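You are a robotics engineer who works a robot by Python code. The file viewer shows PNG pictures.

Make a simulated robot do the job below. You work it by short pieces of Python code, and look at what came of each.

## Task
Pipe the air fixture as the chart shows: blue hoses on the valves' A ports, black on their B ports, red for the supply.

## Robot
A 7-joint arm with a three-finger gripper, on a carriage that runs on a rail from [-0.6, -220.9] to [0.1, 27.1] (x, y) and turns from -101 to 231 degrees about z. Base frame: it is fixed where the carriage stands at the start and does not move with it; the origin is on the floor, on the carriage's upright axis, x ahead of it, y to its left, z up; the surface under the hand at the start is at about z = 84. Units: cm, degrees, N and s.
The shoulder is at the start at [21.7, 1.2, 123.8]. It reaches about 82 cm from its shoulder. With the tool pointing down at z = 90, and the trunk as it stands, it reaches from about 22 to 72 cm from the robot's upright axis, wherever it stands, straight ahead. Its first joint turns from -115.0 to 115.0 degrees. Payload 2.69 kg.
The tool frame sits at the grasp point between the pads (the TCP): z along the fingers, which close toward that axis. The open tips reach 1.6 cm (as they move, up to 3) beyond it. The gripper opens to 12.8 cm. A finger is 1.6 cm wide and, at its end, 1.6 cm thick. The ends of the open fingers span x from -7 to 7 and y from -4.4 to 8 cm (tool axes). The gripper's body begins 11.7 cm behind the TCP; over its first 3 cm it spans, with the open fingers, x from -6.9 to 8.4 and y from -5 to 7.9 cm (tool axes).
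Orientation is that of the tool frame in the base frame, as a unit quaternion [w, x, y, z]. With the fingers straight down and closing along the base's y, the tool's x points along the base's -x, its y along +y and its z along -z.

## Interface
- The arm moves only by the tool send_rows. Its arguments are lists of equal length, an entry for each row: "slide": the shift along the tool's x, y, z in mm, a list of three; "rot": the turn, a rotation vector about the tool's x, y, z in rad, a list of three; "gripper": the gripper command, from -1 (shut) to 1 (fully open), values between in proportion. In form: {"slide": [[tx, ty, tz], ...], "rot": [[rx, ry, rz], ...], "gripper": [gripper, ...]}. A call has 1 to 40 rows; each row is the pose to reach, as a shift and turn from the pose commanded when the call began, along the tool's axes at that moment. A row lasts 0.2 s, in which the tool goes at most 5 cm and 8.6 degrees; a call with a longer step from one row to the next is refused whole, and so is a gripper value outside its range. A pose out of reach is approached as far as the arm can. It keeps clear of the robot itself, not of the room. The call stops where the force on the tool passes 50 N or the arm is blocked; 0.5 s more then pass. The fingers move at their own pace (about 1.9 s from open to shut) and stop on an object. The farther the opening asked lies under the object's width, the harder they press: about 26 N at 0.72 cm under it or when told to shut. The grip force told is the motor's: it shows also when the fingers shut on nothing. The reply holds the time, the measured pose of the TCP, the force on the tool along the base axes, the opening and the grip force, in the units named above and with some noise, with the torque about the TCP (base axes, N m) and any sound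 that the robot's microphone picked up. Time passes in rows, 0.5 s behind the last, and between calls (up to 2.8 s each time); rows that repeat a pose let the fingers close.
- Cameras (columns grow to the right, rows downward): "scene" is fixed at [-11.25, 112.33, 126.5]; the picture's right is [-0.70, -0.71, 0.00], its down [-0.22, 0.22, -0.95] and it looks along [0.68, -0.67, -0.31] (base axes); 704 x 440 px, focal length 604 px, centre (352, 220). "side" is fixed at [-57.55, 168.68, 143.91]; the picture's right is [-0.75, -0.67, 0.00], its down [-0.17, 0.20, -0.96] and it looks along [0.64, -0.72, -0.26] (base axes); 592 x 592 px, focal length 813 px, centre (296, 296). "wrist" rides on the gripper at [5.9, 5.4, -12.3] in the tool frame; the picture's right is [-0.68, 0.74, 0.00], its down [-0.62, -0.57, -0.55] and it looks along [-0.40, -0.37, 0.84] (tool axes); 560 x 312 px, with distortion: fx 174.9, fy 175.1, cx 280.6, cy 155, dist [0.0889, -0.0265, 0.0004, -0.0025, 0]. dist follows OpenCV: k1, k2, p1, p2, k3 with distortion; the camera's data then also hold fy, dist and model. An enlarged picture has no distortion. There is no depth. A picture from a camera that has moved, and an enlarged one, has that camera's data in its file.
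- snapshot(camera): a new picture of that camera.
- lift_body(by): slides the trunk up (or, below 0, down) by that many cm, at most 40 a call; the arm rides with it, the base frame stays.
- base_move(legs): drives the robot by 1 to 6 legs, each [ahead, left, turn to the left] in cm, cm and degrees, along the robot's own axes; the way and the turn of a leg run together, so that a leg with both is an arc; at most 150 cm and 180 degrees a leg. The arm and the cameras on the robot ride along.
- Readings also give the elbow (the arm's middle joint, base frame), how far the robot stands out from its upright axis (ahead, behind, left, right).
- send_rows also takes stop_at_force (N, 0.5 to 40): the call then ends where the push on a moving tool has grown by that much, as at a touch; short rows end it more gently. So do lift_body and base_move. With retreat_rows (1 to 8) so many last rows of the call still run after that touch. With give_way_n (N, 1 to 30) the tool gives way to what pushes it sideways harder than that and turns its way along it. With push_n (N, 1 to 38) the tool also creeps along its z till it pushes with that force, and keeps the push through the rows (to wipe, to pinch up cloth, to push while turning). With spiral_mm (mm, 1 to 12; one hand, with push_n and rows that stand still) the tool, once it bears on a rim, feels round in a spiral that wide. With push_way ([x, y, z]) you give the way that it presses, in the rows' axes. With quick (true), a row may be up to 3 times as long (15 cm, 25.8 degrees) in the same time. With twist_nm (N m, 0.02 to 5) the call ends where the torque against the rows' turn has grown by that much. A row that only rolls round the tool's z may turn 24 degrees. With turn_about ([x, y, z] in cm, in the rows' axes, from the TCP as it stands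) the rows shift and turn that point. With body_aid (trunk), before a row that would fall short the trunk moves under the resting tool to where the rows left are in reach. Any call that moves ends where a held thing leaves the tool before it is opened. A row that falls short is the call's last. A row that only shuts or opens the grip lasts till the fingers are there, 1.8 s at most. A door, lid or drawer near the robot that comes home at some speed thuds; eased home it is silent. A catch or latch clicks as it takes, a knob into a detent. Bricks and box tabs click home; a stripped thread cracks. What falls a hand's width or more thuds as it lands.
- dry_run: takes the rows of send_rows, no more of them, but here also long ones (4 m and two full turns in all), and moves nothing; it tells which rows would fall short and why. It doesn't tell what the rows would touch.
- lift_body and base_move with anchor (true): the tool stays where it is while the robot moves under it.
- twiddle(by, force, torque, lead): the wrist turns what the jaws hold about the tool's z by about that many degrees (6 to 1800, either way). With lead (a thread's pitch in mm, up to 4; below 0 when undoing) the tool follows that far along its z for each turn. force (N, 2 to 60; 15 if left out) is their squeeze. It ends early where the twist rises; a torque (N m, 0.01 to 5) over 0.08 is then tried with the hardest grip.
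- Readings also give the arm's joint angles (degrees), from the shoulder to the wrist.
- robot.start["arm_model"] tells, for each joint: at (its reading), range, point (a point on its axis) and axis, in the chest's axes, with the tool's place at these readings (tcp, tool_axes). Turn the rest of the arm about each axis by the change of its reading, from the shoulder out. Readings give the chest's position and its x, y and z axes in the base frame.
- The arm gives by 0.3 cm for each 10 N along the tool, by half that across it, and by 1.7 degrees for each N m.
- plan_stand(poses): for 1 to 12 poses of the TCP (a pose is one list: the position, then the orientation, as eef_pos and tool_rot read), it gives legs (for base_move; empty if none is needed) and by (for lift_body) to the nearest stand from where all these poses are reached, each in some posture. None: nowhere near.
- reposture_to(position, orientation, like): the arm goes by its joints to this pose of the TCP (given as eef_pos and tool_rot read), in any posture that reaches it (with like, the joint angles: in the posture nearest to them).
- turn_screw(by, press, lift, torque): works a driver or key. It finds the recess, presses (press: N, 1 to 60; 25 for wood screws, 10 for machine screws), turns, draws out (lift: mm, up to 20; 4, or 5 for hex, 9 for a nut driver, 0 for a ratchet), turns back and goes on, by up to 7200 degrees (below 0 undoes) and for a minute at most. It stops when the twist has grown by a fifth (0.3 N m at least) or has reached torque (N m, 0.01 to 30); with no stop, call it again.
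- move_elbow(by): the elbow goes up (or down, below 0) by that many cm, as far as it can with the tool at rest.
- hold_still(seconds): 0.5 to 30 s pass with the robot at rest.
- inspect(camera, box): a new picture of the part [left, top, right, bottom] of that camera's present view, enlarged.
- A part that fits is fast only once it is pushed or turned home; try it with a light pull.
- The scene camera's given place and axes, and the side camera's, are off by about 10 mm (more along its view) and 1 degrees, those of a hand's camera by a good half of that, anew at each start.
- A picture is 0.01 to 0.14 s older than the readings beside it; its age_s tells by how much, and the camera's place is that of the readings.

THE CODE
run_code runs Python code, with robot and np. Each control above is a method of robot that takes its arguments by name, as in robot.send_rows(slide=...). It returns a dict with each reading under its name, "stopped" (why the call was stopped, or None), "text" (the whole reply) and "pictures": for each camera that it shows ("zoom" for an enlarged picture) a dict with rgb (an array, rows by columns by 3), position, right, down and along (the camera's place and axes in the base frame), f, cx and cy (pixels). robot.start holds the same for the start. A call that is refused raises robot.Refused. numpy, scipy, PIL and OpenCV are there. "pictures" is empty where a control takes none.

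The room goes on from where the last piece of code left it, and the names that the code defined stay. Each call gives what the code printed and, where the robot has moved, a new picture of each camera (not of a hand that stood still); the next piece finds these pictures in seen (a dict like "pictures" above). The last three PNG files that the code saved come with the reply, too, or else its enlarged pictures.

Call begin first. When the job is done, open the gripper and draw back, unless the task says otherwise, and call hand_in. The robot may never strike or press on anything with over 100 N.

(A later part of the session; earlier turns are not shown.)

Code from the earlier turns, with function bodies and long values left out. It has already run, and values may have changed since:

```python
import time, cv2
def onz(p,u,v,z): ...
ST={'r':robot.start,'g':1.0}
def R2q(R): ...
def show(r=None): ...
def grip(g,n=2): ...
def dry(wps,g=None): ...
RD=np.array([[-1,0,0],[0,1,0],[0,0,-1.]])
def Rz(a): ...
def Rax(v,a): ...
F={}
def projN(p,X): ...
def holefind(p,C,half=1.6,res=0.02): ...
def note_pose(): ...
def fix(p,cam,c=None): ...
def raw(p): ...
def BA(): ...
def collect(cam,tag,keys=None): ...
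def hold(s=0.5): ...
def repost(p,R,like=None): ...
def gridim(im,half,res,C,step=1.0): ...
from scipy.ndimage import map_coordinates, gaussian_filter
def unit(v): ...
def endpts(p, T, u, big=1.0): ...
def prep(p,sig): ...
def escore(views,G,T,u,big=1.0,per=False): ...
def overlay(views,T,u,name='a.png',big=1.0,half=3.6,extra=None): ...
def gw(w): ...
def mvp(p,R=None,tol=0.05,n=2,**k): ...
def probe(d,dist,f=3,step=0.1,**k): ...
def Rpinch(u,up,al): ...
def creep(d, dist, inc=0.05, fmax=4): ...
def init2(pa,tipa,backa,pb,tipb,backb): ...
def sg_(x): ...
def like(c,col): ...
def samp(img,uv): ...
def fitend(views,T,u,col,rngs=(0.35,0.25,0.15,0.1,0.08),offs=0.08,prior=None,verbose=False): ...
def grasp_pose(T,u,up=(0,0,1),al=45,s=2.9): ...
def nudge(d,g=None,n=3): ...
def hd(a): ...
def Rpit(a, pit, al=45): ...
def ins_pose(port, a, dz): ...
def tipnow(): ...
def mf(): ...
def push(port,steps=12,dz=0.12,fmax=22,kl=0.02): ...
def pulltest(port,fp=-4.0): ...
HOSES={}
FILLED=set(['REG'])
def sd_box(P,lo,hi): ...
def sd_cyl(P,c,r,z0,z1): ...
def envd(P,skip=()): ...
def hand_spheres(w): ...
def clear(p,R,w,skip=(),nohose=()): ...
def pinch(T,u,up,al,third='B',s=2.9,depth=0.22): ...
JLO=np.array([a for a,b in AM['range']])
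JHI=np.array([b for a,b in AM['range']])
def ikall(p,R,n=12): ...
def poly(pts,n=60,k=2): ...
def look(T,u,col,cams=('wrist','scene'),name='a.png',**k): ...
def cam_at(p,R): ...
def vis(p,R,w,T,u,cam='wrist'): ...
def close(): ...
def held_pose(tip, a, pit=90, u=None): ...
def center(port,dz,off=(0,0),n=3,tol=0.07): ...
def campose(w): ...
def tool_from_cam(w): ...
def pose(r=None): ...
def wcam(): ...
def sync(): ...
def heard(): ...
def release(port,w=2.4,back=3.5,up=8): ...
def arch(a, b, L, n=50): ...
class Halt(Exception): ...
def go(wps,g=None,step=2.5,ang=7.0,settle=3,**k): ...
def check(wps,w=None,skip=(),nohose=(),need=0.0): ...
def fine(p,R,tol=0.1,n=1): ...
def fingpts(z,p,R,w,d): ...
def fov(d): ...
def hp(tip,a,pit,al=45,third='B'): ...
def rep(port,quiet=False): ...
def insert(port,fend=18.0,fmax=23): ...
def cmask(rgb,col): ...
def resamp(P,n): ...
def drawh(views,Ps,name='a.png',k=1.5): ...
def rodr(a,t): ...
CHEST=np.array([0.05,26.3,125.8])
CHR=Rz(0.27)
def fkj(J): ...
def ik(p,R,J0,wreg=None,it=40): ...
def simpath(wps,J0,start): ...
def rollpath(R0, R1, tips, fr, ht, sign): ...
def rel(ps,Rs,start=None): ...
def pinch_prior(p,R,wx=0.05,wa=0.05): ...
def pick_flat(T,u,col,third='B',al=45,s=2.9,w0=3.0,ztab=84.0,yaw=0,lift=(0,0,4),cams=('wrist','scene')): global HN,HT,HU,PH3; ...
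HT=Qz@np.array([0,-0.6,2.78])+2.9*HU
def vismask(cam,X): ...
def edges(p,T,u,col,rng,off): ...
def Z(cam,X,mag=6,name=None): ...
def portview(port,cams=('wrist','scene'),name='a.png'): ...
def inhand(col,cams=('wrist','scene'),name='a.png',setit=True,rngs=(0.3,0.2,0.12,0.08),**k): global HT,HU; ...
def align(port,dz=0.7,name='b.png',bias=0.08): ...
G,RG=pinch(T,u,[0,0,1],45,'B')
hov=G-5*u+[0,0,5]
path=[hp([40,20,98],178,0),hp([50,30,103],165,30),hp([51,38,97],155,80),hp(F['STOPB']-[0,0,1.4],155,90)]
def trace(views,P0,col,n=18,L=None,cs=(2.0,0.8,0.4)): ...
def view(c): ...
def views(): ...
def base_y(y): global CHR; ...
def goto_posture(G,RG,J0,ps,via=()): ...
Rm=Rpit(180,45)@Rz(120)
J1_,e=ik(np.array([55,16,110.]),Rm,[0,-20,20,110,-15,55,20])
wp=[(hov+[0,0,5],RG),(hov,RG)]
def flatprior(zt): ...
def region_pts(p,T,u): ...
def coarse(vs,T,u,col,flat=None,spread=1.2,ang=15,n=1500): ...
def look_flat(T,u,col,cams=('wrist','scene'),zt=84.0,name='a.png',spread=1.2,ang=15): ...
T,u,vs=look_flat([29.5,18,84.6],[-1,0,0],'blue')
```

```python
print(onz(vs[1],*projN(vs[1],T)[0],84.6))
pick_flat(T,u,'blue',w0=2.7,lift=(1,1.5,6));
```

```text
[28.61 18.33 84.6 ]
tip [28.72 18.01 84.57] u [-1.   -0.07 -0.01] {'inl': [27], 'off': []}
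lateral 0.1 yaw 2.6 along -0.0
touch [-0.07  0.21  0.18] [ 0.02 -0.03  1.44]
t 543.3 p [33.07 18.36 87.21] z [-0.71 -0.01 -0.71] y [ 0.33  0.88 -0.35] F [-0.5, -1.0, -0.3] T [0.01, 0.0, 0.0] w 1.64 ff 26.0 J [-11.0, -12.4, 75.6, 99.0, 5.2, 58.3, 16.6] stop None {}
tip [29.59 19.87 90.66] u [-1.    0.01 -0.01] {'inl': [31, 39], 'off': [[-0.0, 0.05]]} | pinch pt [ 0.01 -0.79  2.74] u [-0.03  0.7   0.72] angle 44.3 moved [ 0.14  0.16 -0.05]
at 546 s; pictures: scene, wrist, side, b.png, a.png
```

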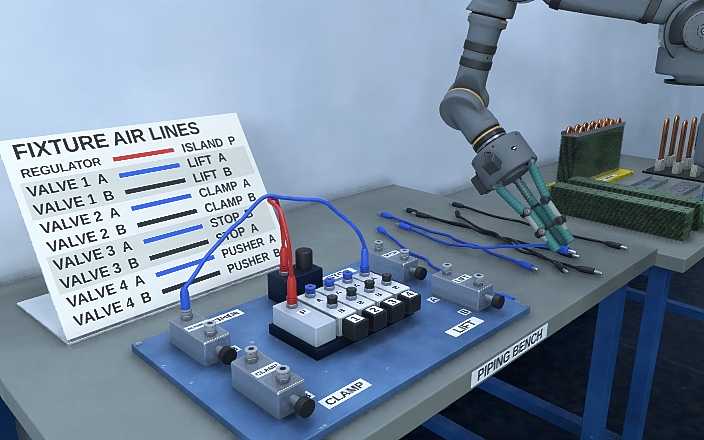

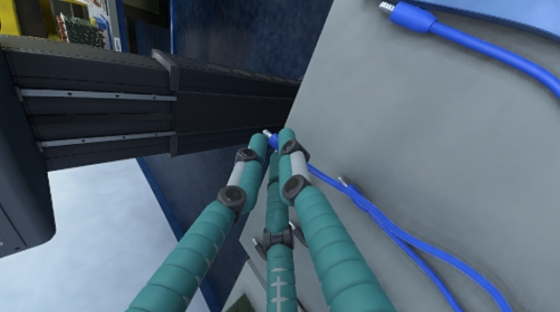

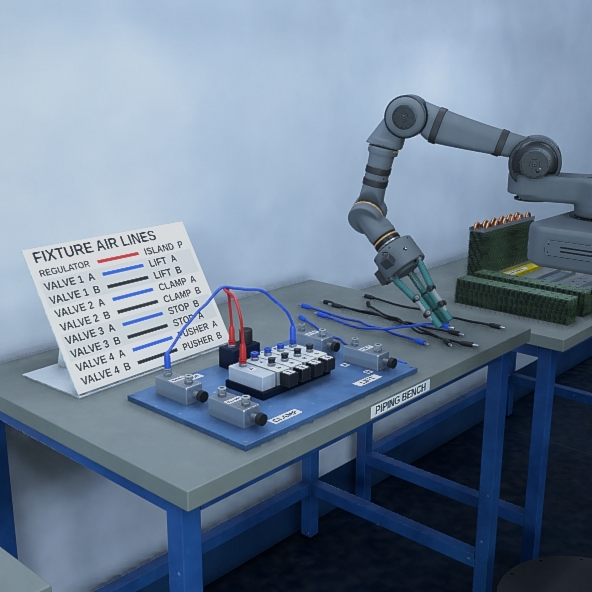

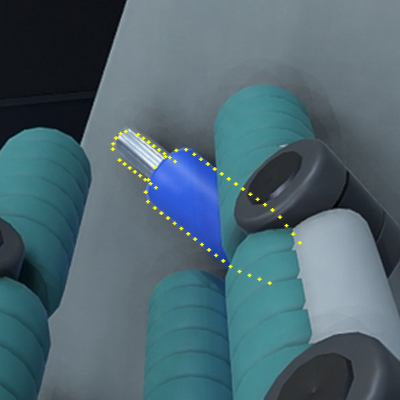

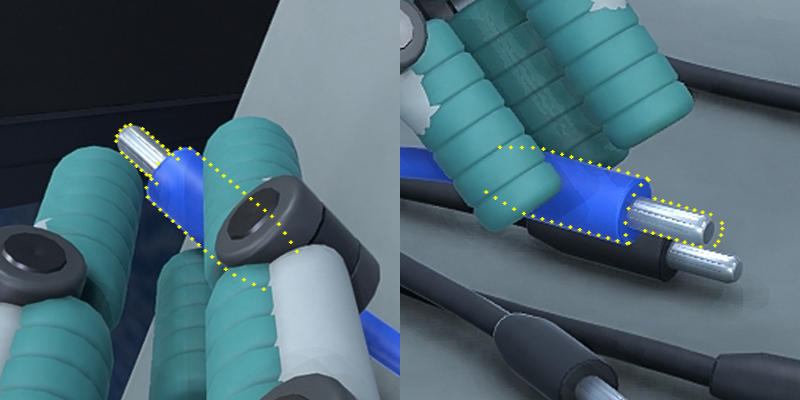

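```python
wp=[held_pose([36,22,100],178,0),held_pose([46,28,106],172,15),held_pose([52,35,103],165,45),held_pose(F['STOPB']+[0.5,-0.5,5],162,80),held_pose(F['STOPB']+[0,0,1.8],162,90)]
check(wp);go(wp,step=1.2,ang=4,stop_at_force=6);show();hold(1)
inhand('blue',('wrist','scene'),setit=False,rngs=(0.15,0.1,0.08),name='c.png')
align('STOPB')
o,vs=portview('STOPB',('wrist','scene'))
```

```text
path clear [(2.72, 'fSTOPB'), (10.3, 's4A'), (8.1, '4A', 'finger')] | every row is in reach
t 565.9 p [48.84 39.85 96.48] z [ 0.65 -0.25 -0.72] y [0.63 0.71 0.32] F [0.4, 0.3, -0.1] T [0.01, 0.01, -0.01] w 1.64 ff 25.8 J [-35.6, -35.7, 60.5, 99.5, -83.4, 56.7, 165.3] stop None {}
tip [50.9  39.11 92.16] u [-0.05  0.   -1.  ] {'inl': [28, 30], 'off': [[-0.07, -0.09]]} | pinch pt [-0.02 -0.84  2.67] u [-0.02  0.73  0.68] angle 46.9 moved [ 0.04 -0.02 -0.16]
hole off [-0.07  0.04  0.  ] 60.6 True correct by [-0.13  0.09  0.  ] dz 0.64
hole off [-0.03 -0.01  0.  ] 80.9 True correct by [0.03 0.06 0.  ] dz 0.77
tip-port [-0.08  0.07  0.69] u [ 0. -0. -1.]
at 577 s; pictures: scene, wrist, side, c.png, b.png, a.png
```

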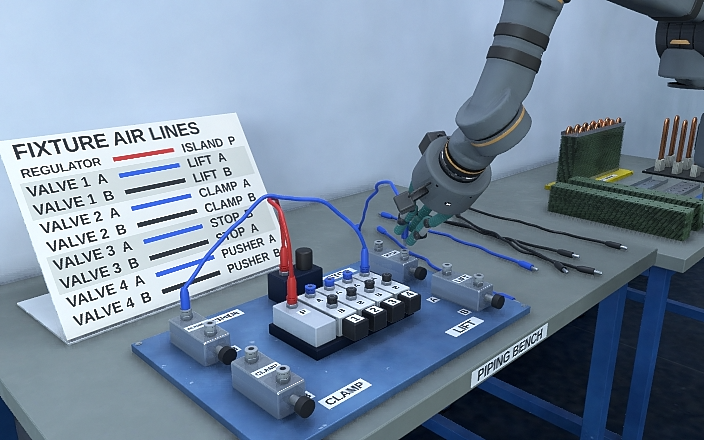

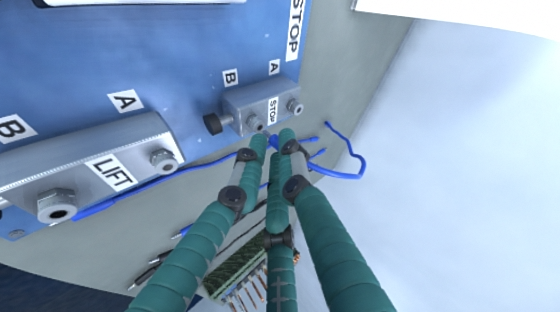

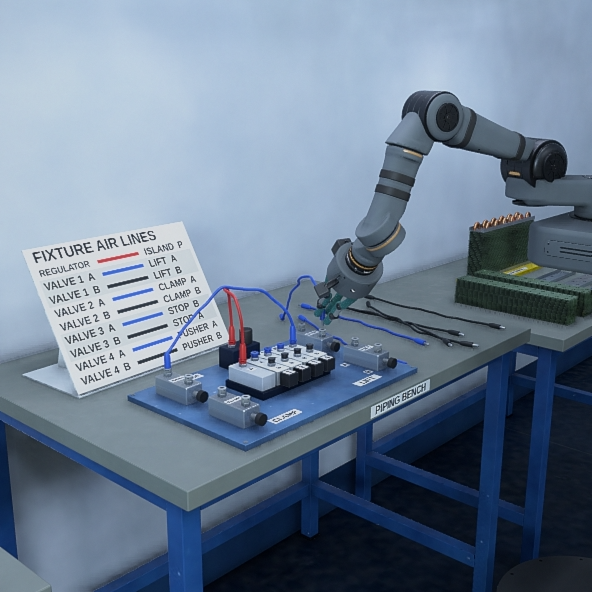

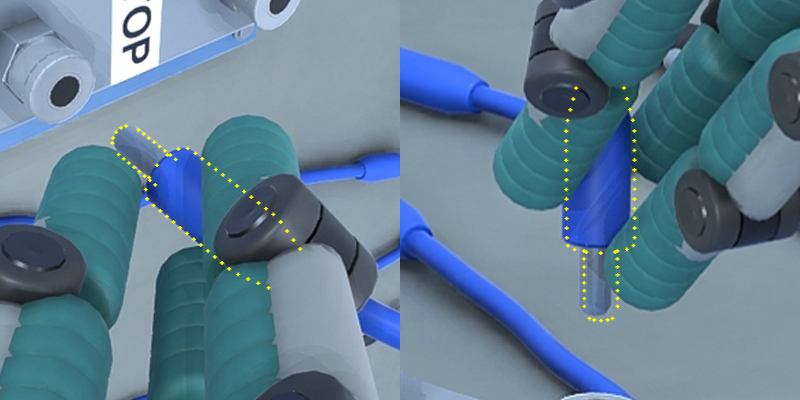

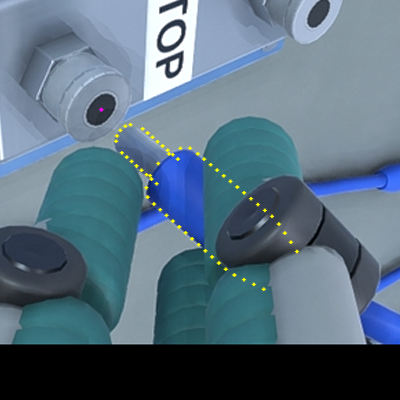

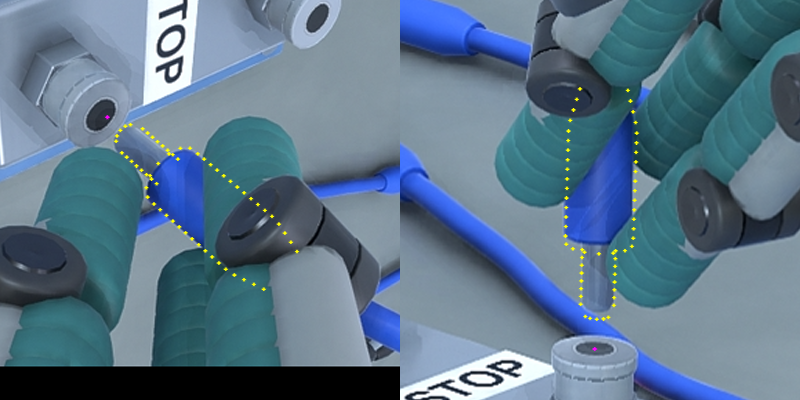

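```python
ok=insert('STOPB')
if ok: pulltest('STOPB')
o,vs=portview('STOPB',('wrist','scene'))
```

```text
d 0.41 xy -0.02 -0.12 F 1.2 -0.3 -0.4 w 1.64  
  d 0.41 xy 0.04 0.05 F 0.5 -0.0 2.5 w 1.64  
  d 0.73 xy 0.00 -0.06 F 1.5 -0.5 4.3 w 1.64  
  d 0.79 xy -0.01 0.00 F 0.6 0.1 3.8 w 1.64  
  d 0.87 xy -0.02 -0.17 F 1.5 0.0 6.6 w 1.64  
  d 1.00 xy 0.02 0.11 F 0.2 0.9 10.6 w 1.64  
  d 1.06 xy -0.06 0.07 F -0.9 -0.2 13.2 w 1.64  
  d 1.08 xy -0.05 0.07 F -0.9 -0.6 14.2 w 1.64  
  d 1.11 xy -0.02 -0.08 F 0.7 0.4 15.9 w 1.64  
  d 1.40 xy 0.04 0.08 F 1.8 -0.1 12.1 w 1.64 ['heard: snap'] 
  d 1.45 xy 0.06 0.07 F -1.2 -0.8 14.1 w 1.64  
  d 1.50 xy 0.01 -0.01 F 0.8 0.1 16.5 w 1.64  
  d 1.51 xy 0.04 -0.01 F 1.3 -0.4 21.7 w 1.64  
  d 1.44 xy -0.04 -0.02 F 1.3 -0.4 21.7 w 1.64  
SNAP True
  d 1.51 xy 0.02 -0.02 F -0.5 -0.6 11.3 w 1.64  
  d 1.51 xy 0.00 -0.01 F -1.8 -0.2 2.2 w 1.64  
  d 1.48 xy -0.03 0.08 F -0.6 -0.2 -2.9 w 1.64  
  d 1.48 xy -0.02 0.08 F -1.7 -0.1 -6.8 w 1.64  
tip-port [-0.12  0.08 -1.53] u [-0.01 -0.   -1.  ]
at 607 s; pictures: scene, wrist, side, a.png
```

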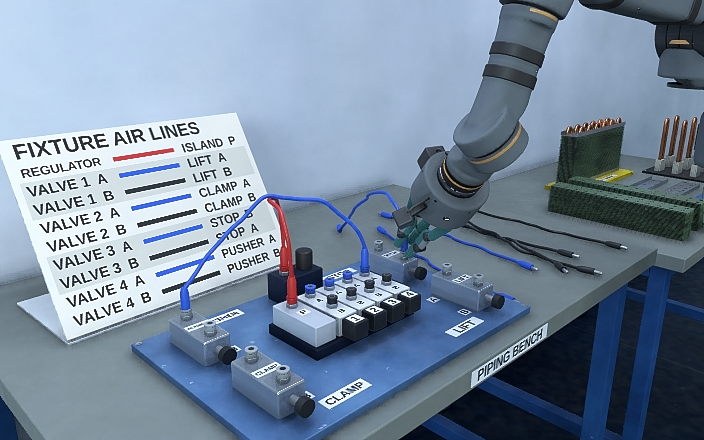

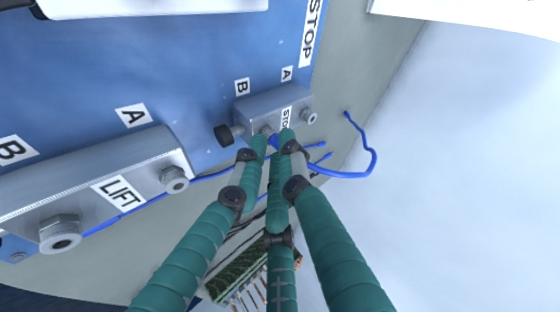

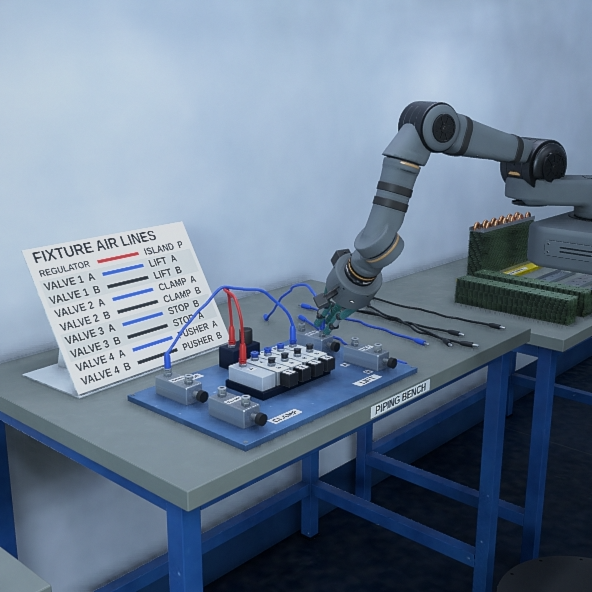

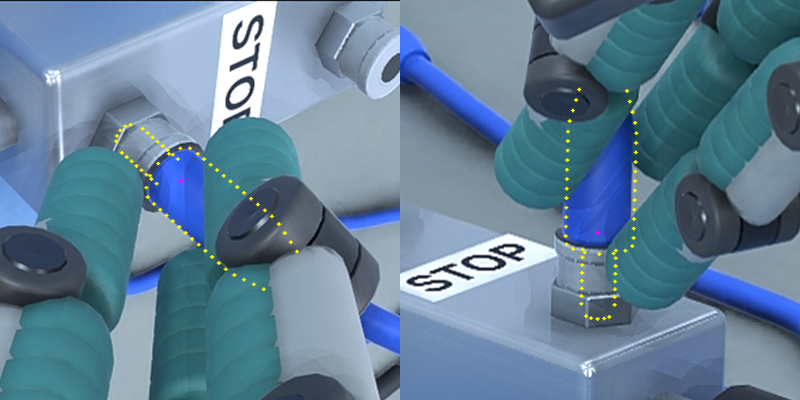

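```python
release('STOPB',w=2.2,back=3,up=9)
p,R=pose()
wp=[(p+[3,-5,7],R),([68,20,108],Rz(30)@RD)]
check(wp);go(wp,g=gw(0.8));show()
vw=views();X=onz(vw[1],340,228,84.6);print(X)
z=Z('wrist',X,3,'a.png')
```

```text
path clear [(1.05, 'fSTOPB'), (8.5, 'f4B'), (6.9, '4A', 'finger')] | every row is in reach
t 617.7 p [ 44.56  41.61 105.56] z [ 0.65 -0.26 -0.71] y [0.63 0.7  0.32] F [0.0, 0.2, 0.1] T [0.01, -0.03, 0.01] w 2.17 ff 0.2 J [-39.4, -37.5, 45.5, 103.4, -74.3, 66.1, 151.3] stop None {}
path clear [(10.74, 'sSTOPB'), (20.7, 's4A'), (11.7, '4A', 'finger')] | every row is in reach
t 622.0 p [ 67.91  19.84 107.85] z [ 0.  0. -1.] y [-0.5   0.86  0.  ] F [0.9, -0.5, -0.2] T [-0.03, -0.01, 0.0] w 0.75 ff 0.1 J [-6.9, -12.0, 55.8, 51.2, -25.1, 86.6, -36.3] stop None {}
[79.61 27.05 84.6 ]
at 622 s; pictures: scene, wrist, side, a.png
```

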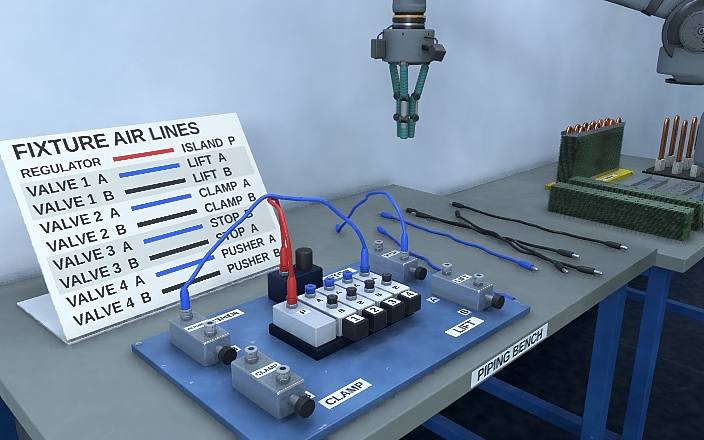

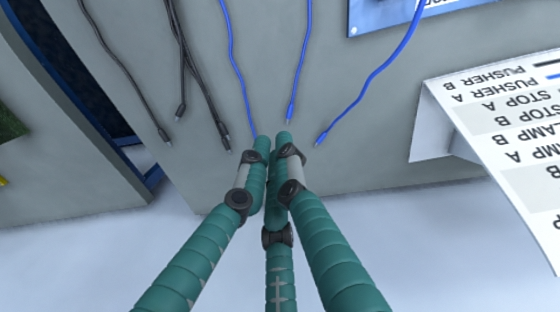

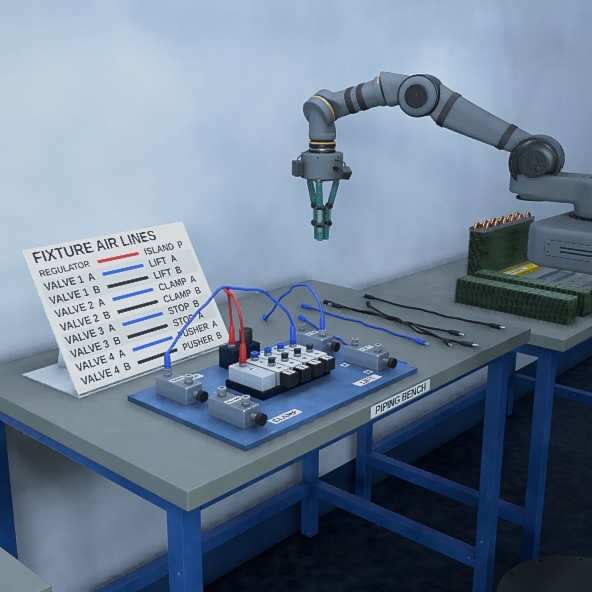

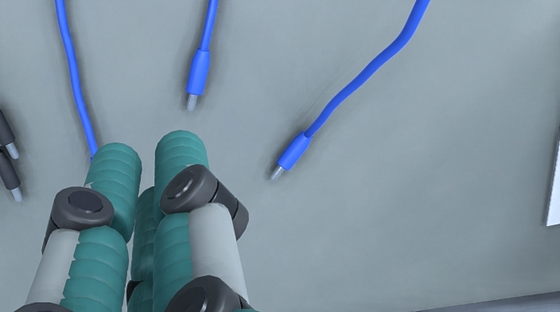

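```python
def flat_from(z,tip,back,zt=84.0):
    T=onz(z,*tip,zt+0.6);B=onz(z,*back,zt+0.6);print('len',round(np.linalg.norm(T-B),2));return T,unit(T-B)
T,u=flat_from(z,(272,180),(307,135))
T,u,vs=look_flat(T,u,'blue',spread=0.4,ang=6,name='b.png')
def lyinghose(port,T,u,vw,col):
    A=F[port]+[0,0,3];B=T-4.4*u;d=B-A;d[2]=0
    P=trace(vw,[A,A+0.1*d+[0,0,3.5],A+0.3*d+[0,0,5],A+0.65*d+[0,0,0],B],col,L=36.3);return resamp(P,70)
HOSES['3A']=lyinghose('STOPB',T,u,vw,'blue');print(HOSES['3A'][::8]);drawh([vw[1],vw[0]],[HOSES['3A'][::3]],'c.png',1.2)
for al in(45,50,53):
    for yaw in(0,-5,5):
        uo=Rz(yaw)@unit([u[0],u[1],0]);To=T-2.95*u+2.95*uo;G,RG=pinch(To,uo,[0,0,1],al,'B',2.95);print(al,yaw,clear(G+[0,0,0.6],RG,3.0),clear(G,RG,1.6))
    for a in (180,170,190): print('  at 3A',a,clear(*hp(F['3A']-[0,0,1.45],a,90,al),2.1,nohose=('3A',)))
```

```text
len 4.39
coarse 0.69
tip [81.49 25.79 84.61] u [ 0.75 -0.66  0.01] {'inl': [55, 30], 'off': [[-0.07, -0.02]]}
[[51.08 38.9  93.33]
 [53.63 38.04 96.46]
 [57.08 36.75 98.24]
 [60.88 35.24 97.93]
 [64.44 33.69 96.54]
 [67.66 32.22 94.4 ]
 [70.89 30.91 92.19]
 [73.78 29.64 89.52]
 [76.59 28.97 86.57]]
45 0 ((0.31, 'table'), (7.1, 'STOP'), (-1.0, '3A', 'finger')) ((-0.04, 'table'), (6.6, 'table'), (-0.9, '3A', 'finger'))
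45 -5 ((0.31, 'table'), (6.9, 'chart'), (-0.8, '3A', 'finger')) ((-0.04, 'table'), (6.6, 'table'), (-0.7, '3A', 'finger'))
45 5 ((0.31, 'table'), (6.5, 'STOP'), (-0.7, '3A', 'body')) ((-0.04, 'table'), (6.1, 'STOP'), (-1.2, '3A', 'body'))
  at 3A 180 ((0.29, 'f3B'), (10.2, 'sol'), (1.2, '4A', 'finger'))
  at 3A 170 ((0.37, 'f3B'), (10.2, 'sol'), (1.3, '4A', 'finger'))
  at 3A 190 ((0.37, 'f3B'), (10.2, 'sol'), (0.8, '4A', 'finger'))
50 0 ((0.37, 'table'), (8.3, 'chart'), (-0.8, '3A', 'finger')) ((-0.01, 'table'), (7.9, 'table'), (-0.7, '3A', 'finger'))
50 -5 ((0.37, 'table'), (7.5, 'chart'), (-0.7, '3A', 'finger')) ((-0.01, 'table'), (7.4, 'chart'), (-0.5, '3A', 'finger'))
50 5 ((0.37, 'table'), (7.9, 'STOP'), (-0.3, '3A', 'finger')) ((-0.01, 'table'), (7.6, 'STOP'), (-0.8, '3A', 'finger'))
  at 3A 180 ((0.12, 'f3B'), (9.3, 'sol'), (1.2, '4A', 'finger'))
  at 3A 170 ((0.22, 'f3B'), (9.2, 'sol'), (1.4, '4A', 'finger'))
  at 3A 190 ((0.23, 'f3B'), (9.2, 'sol'), (1.0, '4A', 'finger'))
53 0 ((0.41, 'table'), (8.6, 'chart'), (-0.5, '3A', 'finger')) ((0.02, 'table'), (8.5, 'chart'), (-0.5, '3A', 'finger'))
53 -5 ((0.41, 'table'), (7.9, 'chart'), (-0.5, '3A', 'finger')) ((0.02, 'table'), (7.7, 'chart'), (-0.5, '3A', 'finger'))
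53 5 ((0.41, 'table'), (8.8, 'STOP'), (-0.1, '3A', 'finger')) ((0.02, 'table'), (8.4, 'STOP'), (-0.4, '3A', 'finger'))
  at 3A 180 ((0.06, 'f3B'), (8.7, 'sol'), (1.2, '4A', 'finger'))
  at 3A 170 ((0.06, 'f3B'), (8.6, 'sol'), (1.4, '4A', 'finger'))
  at 3A 190 ((0.06, 'f3B'), (8.6, 'sol'), (1.0, '4A', 'finger'))
at 622 s; pictures: b.png, c.png
```

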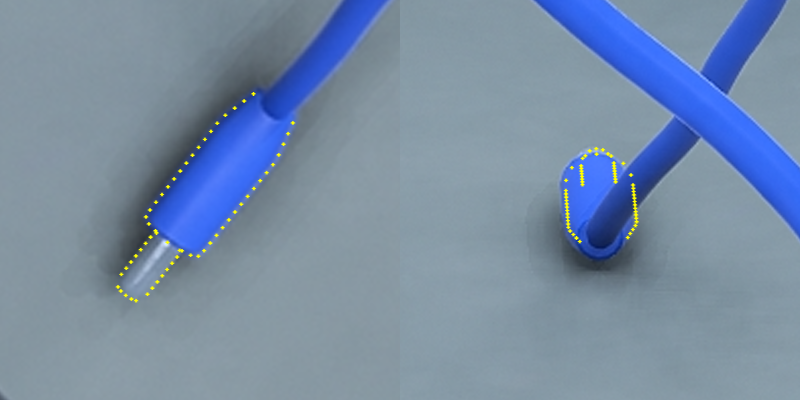

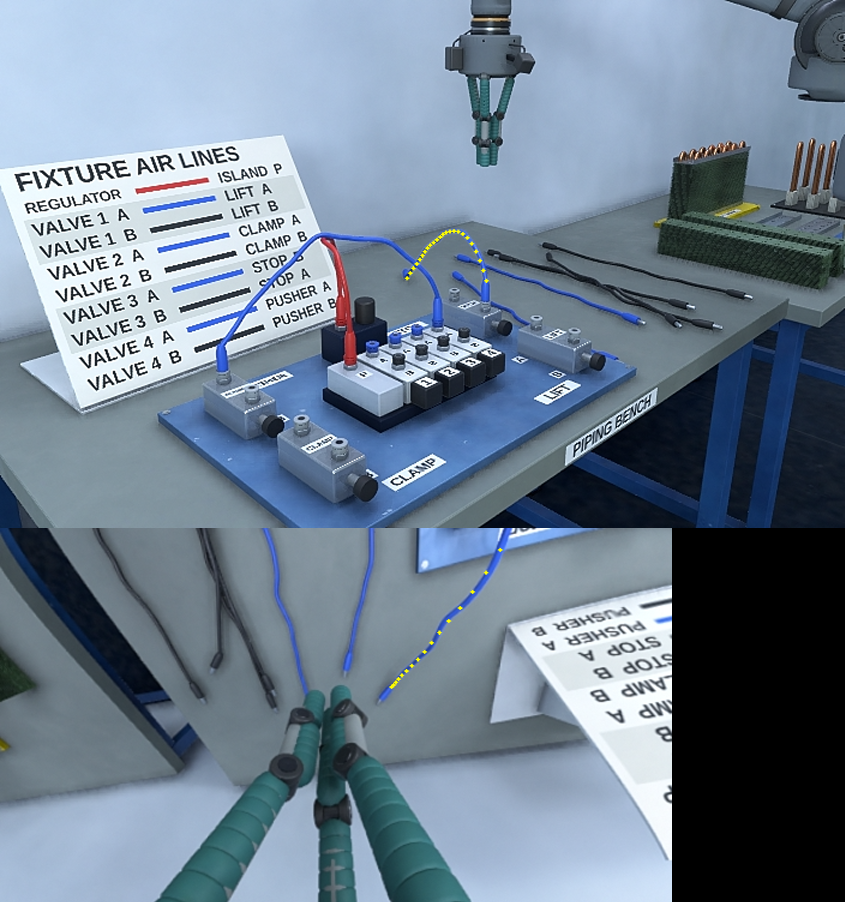

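```python
al=47;G,RG=pinch(T,unit([u[0],u[1],0]),[0,0,1],al,'B',2.95);ht=RG.T@(T-G)
tips=[[78,28,93],[69,35,104],[59,45,111],[51,52,110],[46.8,54.1,104],[46.8,54.1,96],F['3A']+[0,0,1.8]];fr=[0,0.1,0.45,0.85,1,1,1]
p1,R1=hp(F['3A'],175,90,al);path,th=rollpath(RG,R1,tips,fr,ht,-1);print(th)
def planbase(G,RG,path,ys=(26.3,18,10,2)):
    y0=CHEST[1];out=[]
    for by in ys:
        CHEST[1]=by
        for J0 in ikall(G,RG):
            r=simpath(path,J0,(G,RG))
            if r[0]<0.5: print(by,np.round(J0),r);out.append((by,J0,r))
    CHEST[1]=y0;return out
def ikall(p,R,n=12):
    out=[];c=CHEST;az=-np.degrees(np.arctan2(*(p-28*R[:,2]-c-[6,0,0])[1::-1]))
    for sw in(0,40,-40):
      for j5,j6 in((0,50),(80,60),(-80,60),(0,-50),(100,-50),(-100,-50)):
        for j7 in(-100,100):
            J,e=ik(p,R,[az+sw,-1.3*sw,55,85,j5,j6,j7])
            if e<0.05 and np.minimum(J-JLO,JHI-J).min()>6 and not any(np.abs(J-x).max()<30 for x in out): out.append(J)
    return out
opts=planbase(G,RG,path)
```

```text
-206.39268496903858
26.3 [-27.  17.  84.  62. -94.  38. -33.] (0.02, 1, array([ -88.,   53.,   54.,  137., -163.,   65., -159.]))
26.3 [-29.  20.  85.  61. 105. -37. 165.] (0.02, 1, array([-90.,  55.,  54., 136.,  52., -64.,  55.]))
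26.3 [-56.  54. 105.  12. 144. -46. 118.] (0.02, 1, array([-108.,   77.,   54.,  125.,   50.,  -54.,   44.]))
26.3 [ 27. -53. 100.  22. 144. -62. 147.] (0.02, 6, array([  49., -125.,   66.,   83.,  126.,  -59.,    4.]))
26.3 [-51.  48.  94.  37. -74.  38. -64.] (0.02, 1, array([ -89.,   54.,   54.,  137., -163.,   65., -159.]))
18 [-27.   7.  89.  49. 124. -47. 158.] (0.02, 6, array([-45., -26.,  54., 127.,  90., -55.,  46.]))
18 [-50.  37. 104.  15. 143. -54. 131.] (0.02, 1, array([-108.,   66.,   57.,  111.,   70.,  -46.,   28.]))
18 [  7. -37. 101.  20. 146. -66. 149.] (0.02, 2, array([  28., -110.,   70.,   70.,  137.,  -66.,   -1.]))
at 622 s; pictures: none, as the robot has not moved
```

```python
go([([62,0,112],pose()[1])]);base_y(20)
J0,e=ik(G,RG,[-27,7,89,49,124,-47,158]);print(np.round(J0),e)
goto_posture(G,RG,J0,[68,16,110],via=[(G+[0,0,8],RG)])
wp=[(G+[0,-3,14],RG),(G+[0,0,6],RG)]
print(dry(wp+[(G,RG)]+path)['text'])
check(wp,3.0);go(wp,g=gw(3.0));show()
```

```text
base [-0.38, 20.11, 0.5] None
[-26.   9.  87.  54. 119. -44. 161.] 0.0007809749394362187
posture (0.0, 2, array([-27.,  25.,  32., 115.,  96., -33., 167.]))
t 631.4 p [ 68.02  16.05 110.07] z [ 0.51 -0.45 -0.73] y [-0.85 -0.41 -0.34] F [0.0, -0.6, 0.2] T [0.01, 0.03, -0.01] w 0.75 ff 0.1 J [-29.2, 27.8, 32.9, 115.0, 93.9, -32.4, 167.6] stop None {}
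every row is in reach
path clear [(5.76, 'table'), (9.5, 'chart'), (2.4, '3A', 'body')] | every row is in reach
t 634.3 p [78.21 28.54 92.99] z [ 0.5  -0.45 -0.74] y [-0.85 -0.4  -0.34] F [0.3, -0.1, -0.1] T [0.01, -0.01, 0.02] w 2.94 ff 0.0 J [-28.7, 11.7, 77.0, 62.8, 121.6, -44.7, 157.8] stop None {}
at 634 s; pictures: scene, wrist, side
```

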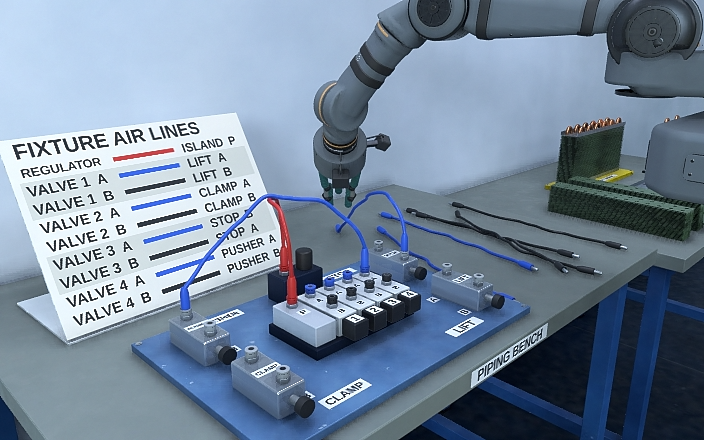

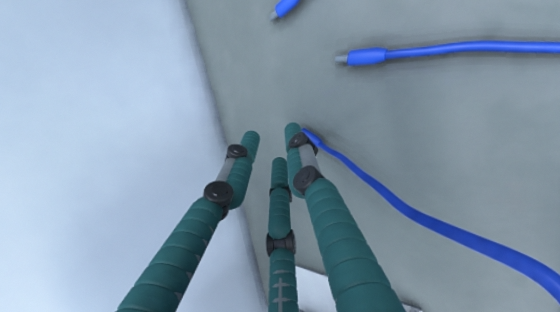

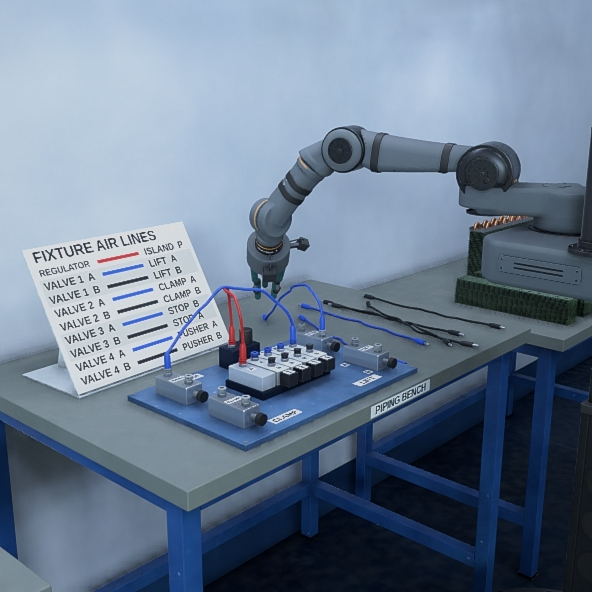

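```python
pick_flat(T,u,'blue',al=47,s=2.95,lift=(-1.5,0.7,5),cams=('wrist',));
```

```text
tip [81.67 25.8  84.62] u [ 0.75 -0.66  0.  ] {'inl': [34], 'off': []}
lateral 0.04 yaw 0.0 along 0.13
touch [ 0.1  -0.14  0.12] [0.77 0.61 1.24]
t 643.0 p [78.5  28.48 87.16] z [ 0.51 -0.45 -0.73] y [-0.85 -0.4  -0.35] F [0.5, 0.1, 0.2] T [-0.01, 0.02, -0.02] w 1.6 ff 25.4 J [-27.6, 10.5, 88.2, 52.7, 118.9, -44.0, 160.3] stop None {}
tip [80.25 26.34 89.63] u [ 0.76 -0.65 -0.01] {'inl': [27], 'off': []} | pinch pt [-0.   -0.75  2.83] u [0.01 0.73 0.69] angle 46.5 moved [ 0.1  -0.1   0.03]
at 645 s; pictures: scene, wrist, side, b.png, a.png
```

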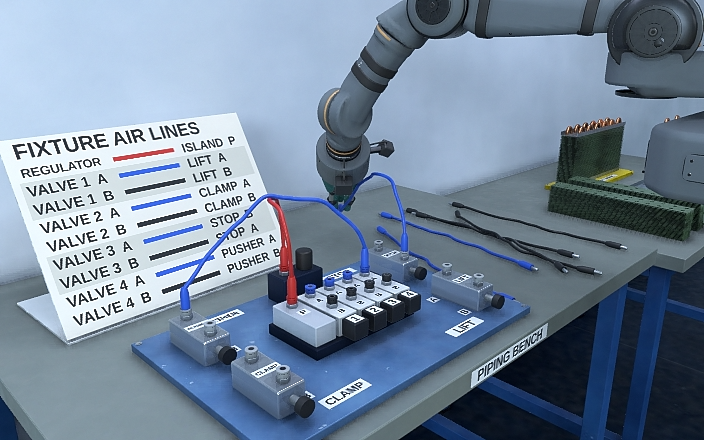

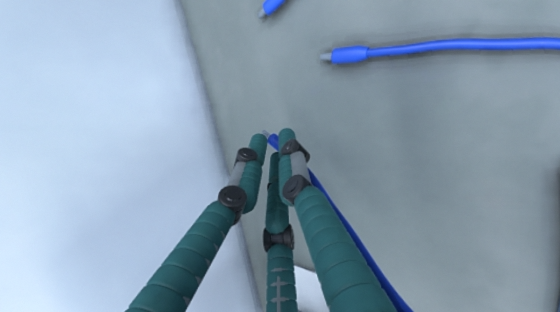

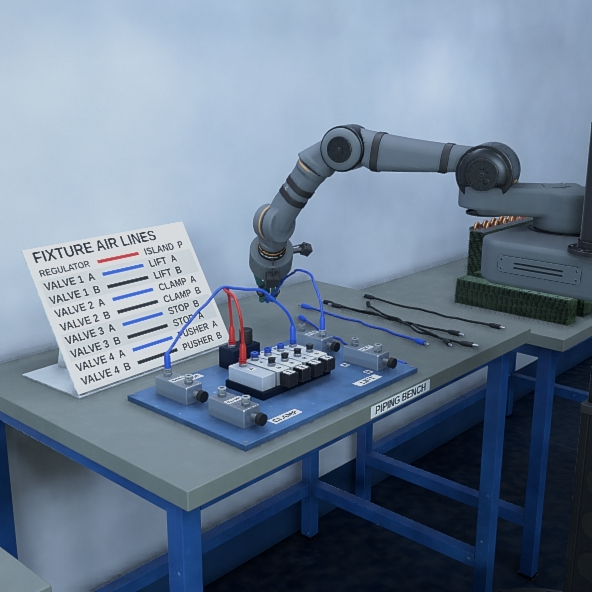

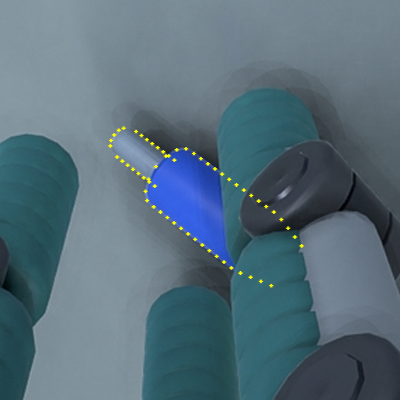

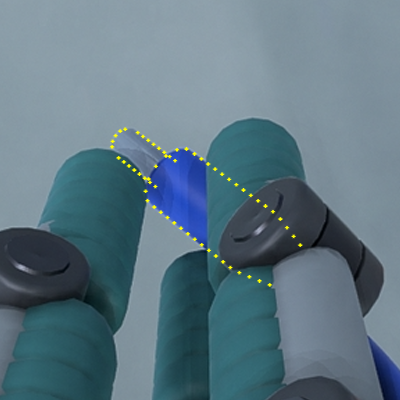

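```python
HOSES.pop('3A')
p,R=sync();p1,R1=held_pose(F['3A'],175)
path,th=rollpath(R,R1,tips,fr,HT,-1)
check(path)
go(path[:3],step=1.2,ang=5,stop_at_force=6);show();hold(1)
inhand('blue',('wrist','scene','side'),rngs=(0.25,0.15,0.1,0.08));
```

```text
path clear [(1.81, 's4A'), (9.4, 'fSTOPA'), (0.5, '4A', 'finger')] | every row is in reach
t 660.1 p [ 55.44  45.35 114.44] z [ 0.63 -0.28 -0.73] y [ 0.25 -0.81  0.53] F [0.8, -0.4, -0.2] T [0.02, -0.01, 0.02] w 1.6 ff 25.7 J [-49.6, 5.6, 21.2, 123.1, 121.6, -49.2, 89.5] stop None {}
tip [ 59.01  45.1  111.04] u [ 0.81  0.43 -0.41] {'inl': [21, 37, 32], 'off': [[0.04, -0.01], [0.05, -0.02]]} | pinch pt [-0.03 -0.75  2.73] u [-0.    0.73  0.68] angle 46.8 moved [ 0.05  0.06 -0.11]
at 662 s; pictures: scene, wrist, side, a.png
```

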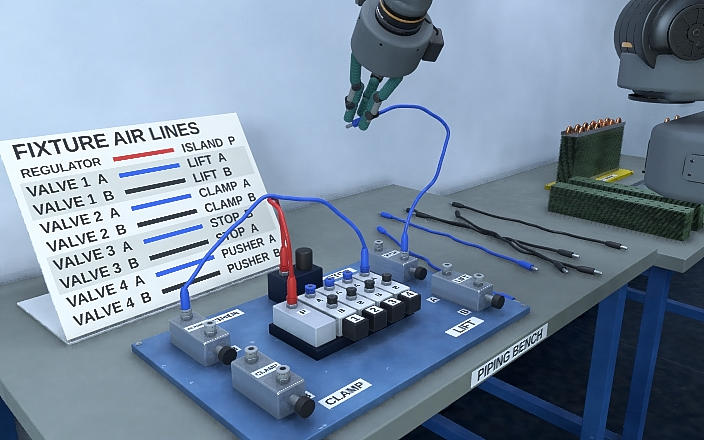

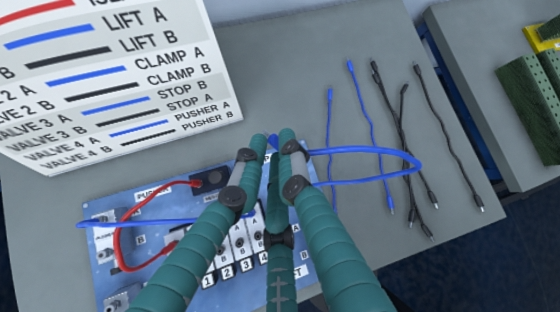

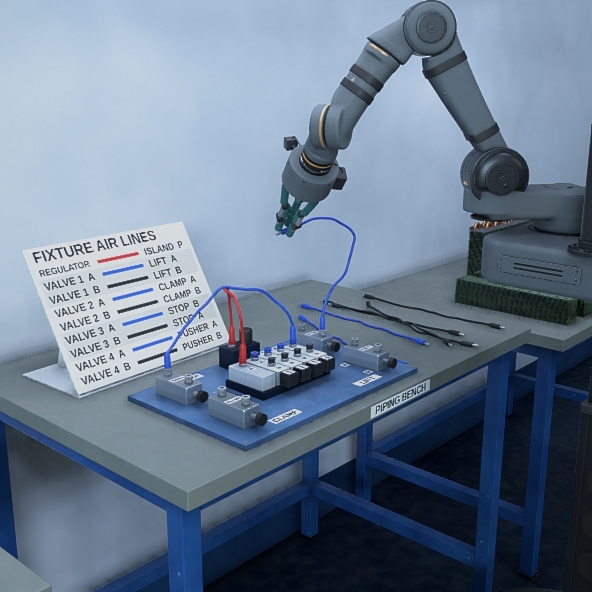

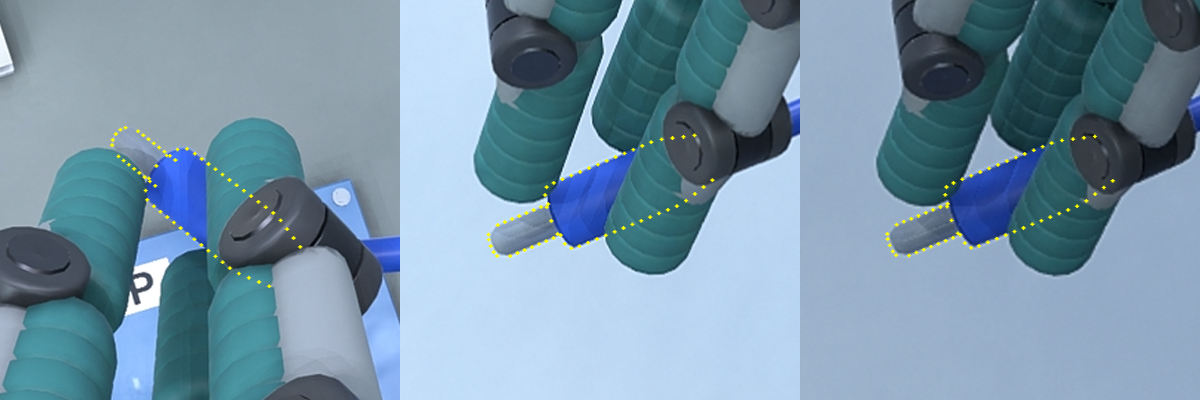

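```python
p,R=sync();p1,R1=held_pose(F['3A'],173)
path,th=rollpath(R,R1,tips[3:],[0.73,1,1,1],HT,-1)
check(path);go(path,step=1.0,ang=5,stop_at_force=5);show();hold(1)
align('3A')
o,vs=portview('3A',('wrist','scene'))
```

```text
path clear [(1.77, 's4A'), (13.0, 'sol'), (0.5, '4A', 'finger')] | every row is in reach
t 673.9 p [46.86 54.36 97.23] z [ 0.72 -0.09 -0.69] y [0.45 0.82 0.36] F [-0.6, -0.1, -0.5] T [-0.05, -0.02, -0.01] w 1.6 ff 26.0 J [-50.4, -16.2, 54.0, 130.5, 85.0, -55.7, 50.6] stop None {}
hole off [-0.22  0.07  0.  ] 53.7 True correct by [-0.01 -0.06  0.  ] dz 0.68
tip-port [-0.12  0.07  0.68] u [-0.01  0.   -1.  ]
at 677 s; pictures: scene, wrist, side, b.png, a.png
```

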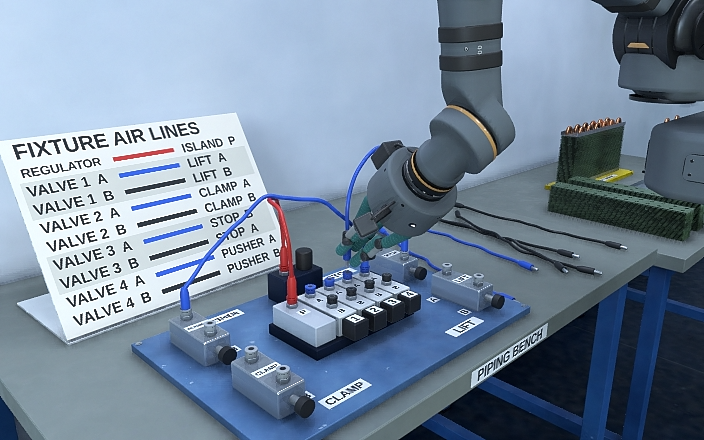

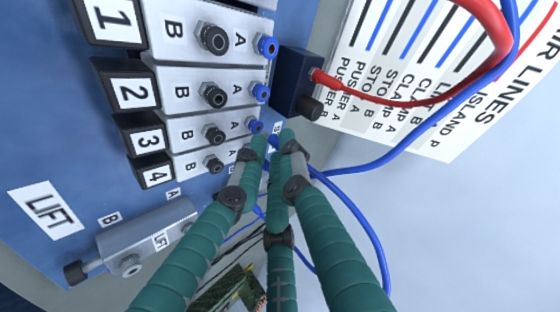

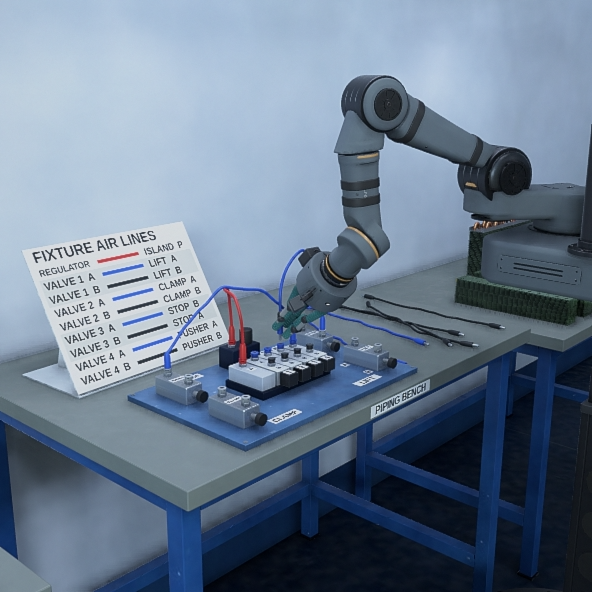

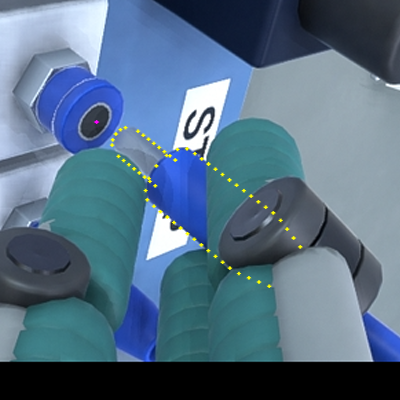

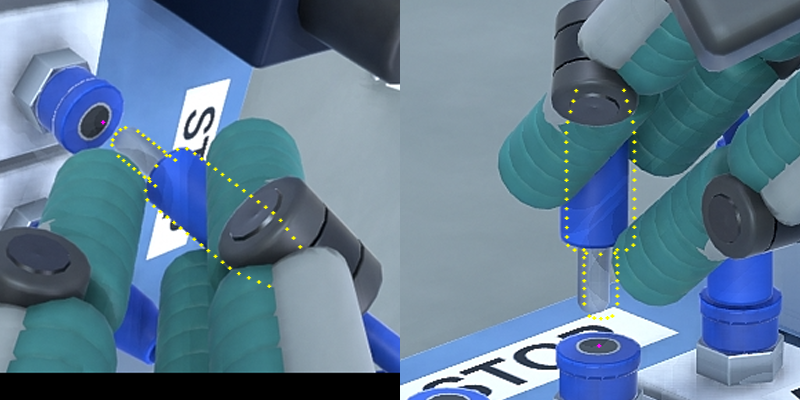

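```python
ok=insert('3A')
if ok: pulltest('3A')
o,vs=portview('3A',('wrist','scene'))
```

```text
d 0.30 xy 0.00 0.05 F 0.6 -0.1 2.0 w 1.60  
  d 0.50 xy -0.01 0.07 F 0.5 0.1 5.0 w 1.60  
  d 0.72 xy 0.03 0.13 F -0.1 -1.0 3.9 w 1.60  
  d 0.93 xy -0.10 0.09 F -1.0 -0.7 6.1 w 1.60  
  d 0.89 xy -0.16 0.01 F -0.1 -1.0 9.2 w 1.60  
  d 0.83 xy 0.05 0.17 F -0.4 -1.4 12.2 w 1.60  
  d 0.78 xy 0.02 0.05 F 0.1 0.1 14.9 w 1.60  
  d 1.16 xy -0.02 0.02 F 0.6 0.3 12.1 w 1.60  
  d 1.35 xy -0.03 0.03 F -0.1 0.3 11.6 w 1.60 ['heard: snap'] 
  d 1.37 xy 0.01 0.03 F 0.0 -0.1 15.1 w 1.60  
  d 1.37 xy 0.02 0.02 F 0.0 -0.1 18.1 w 1.60  
  d 1.41 xy -0.03 -0.04 F 0.0 -0.1 18.1 w 1.60  
SNAP True
  d 1.38 xy 0.00 0.03 F 0.3 -0.1 10.0 w 1.60  
  d 1.41 xy -0.10 0.14 F -0.5 1.2 0.3 w 1.60  
  d 1.41 xy -0.10 0.14 F -0.4 0.6 -6.3 w 1.60  
tip-port [-0.03  0.02 -1.41] u [-0.01  0.   -1.  ]
at 693 s; pictures: scene, wrist, side, a.png
```

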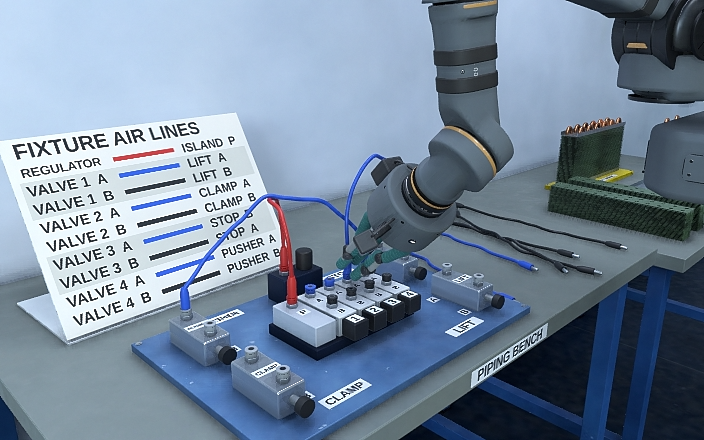

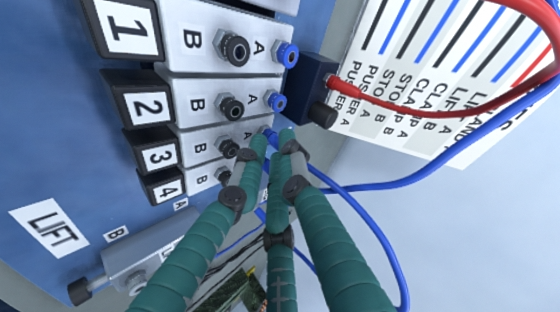

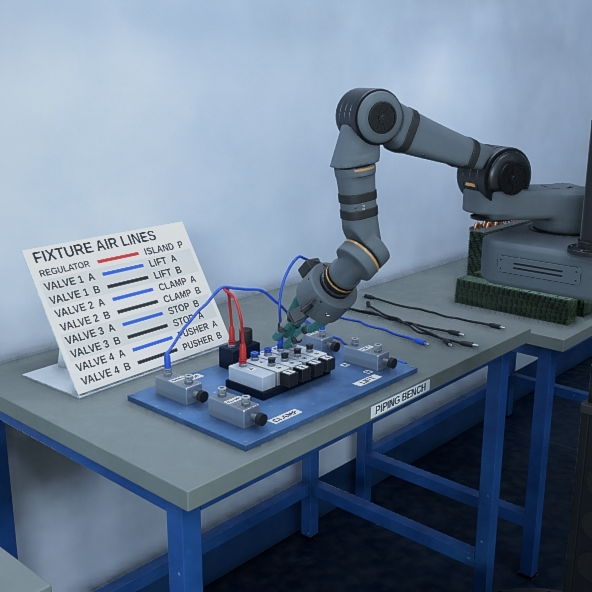

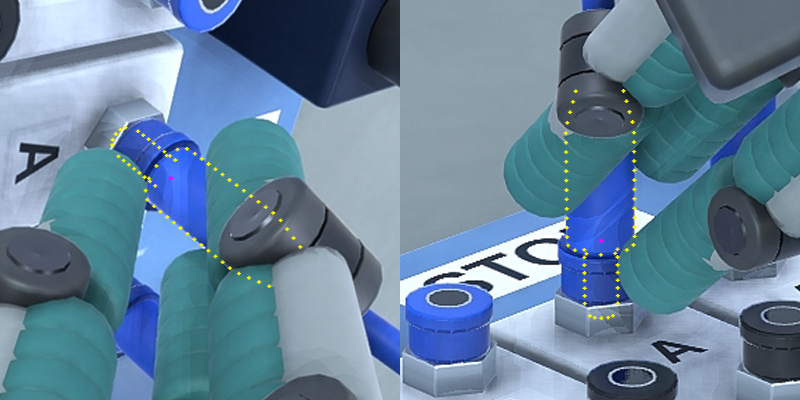

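```python
def release(port,w=2.1,back=3.0,up=8,first=(0.5,1.2)):
    nudge([0,0,-0.15]);grip(gw(w),2);FILLED.add(port)
    p,R=sync();h=-R[:,2].copy();h[2]=0;h=unit(h)
    wp=[(p+h*first[0]+[0,0,first[1]],R),(p+h*back+[0,0,3.5],R),(p+h*(back+1.5)+[0,0,3.5+up],R)]
    check(wp,w,skip=(port,),need=-0.3);go(wp,step=0.7,stop_at_force=6);show()
release('3A',w=2.0,up=10)
p,R=pose();wp=[([42,52,115],R)];check(wp);go(wp,g=gw(0.8))
vw=views()
P=trace(vw,arch('3A','STOPB',36.3),'blue',L=36.3);print(P[::2]);HOSES['3A']=resamp(P,70);drawh([vw[1],vw[0]],[P,HOSES['4A'][::4]],'c.png',1.3)
```

```text
path clear [(0.66, 'f3B'), (10.7, 'sol'), (1.1, '4A', 'finger')] | every row is in reach
t 701.9 p [ 42.24  55.05 107.55] z [ 0.72 -0.09 -0.68] y [0.45 0.82 0.36] F [-0.1, 0.4, 1.1] T [0.0, 0.0, -0.02] w 1.96 ff 0.2 J [-59.3, -12.1, 30.6, 138.7, 103.4, -53.3, 29.2] stop None {}
path clear [(11.95, 's3A'), (24.7, 'sP'), (8.0, '4A', 'finger')] | every row is in reach
[[ 49.26  54.11  94.27]
 [ 49.27  54.38  98.53]
 [ 49.25  53.75 102.73]
 [ 49.44  51.58 106.31]
 [ 50.03  47.86 107.97]
 [ 50.34  43.94 106.61]
 [ 50.46  41.01 103.64]
 [ 50.94  39.81  99.62]
 [ 51.04  39.11  95.44]]
at 703 s; pictures: scene, wrist, side, c.png
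```

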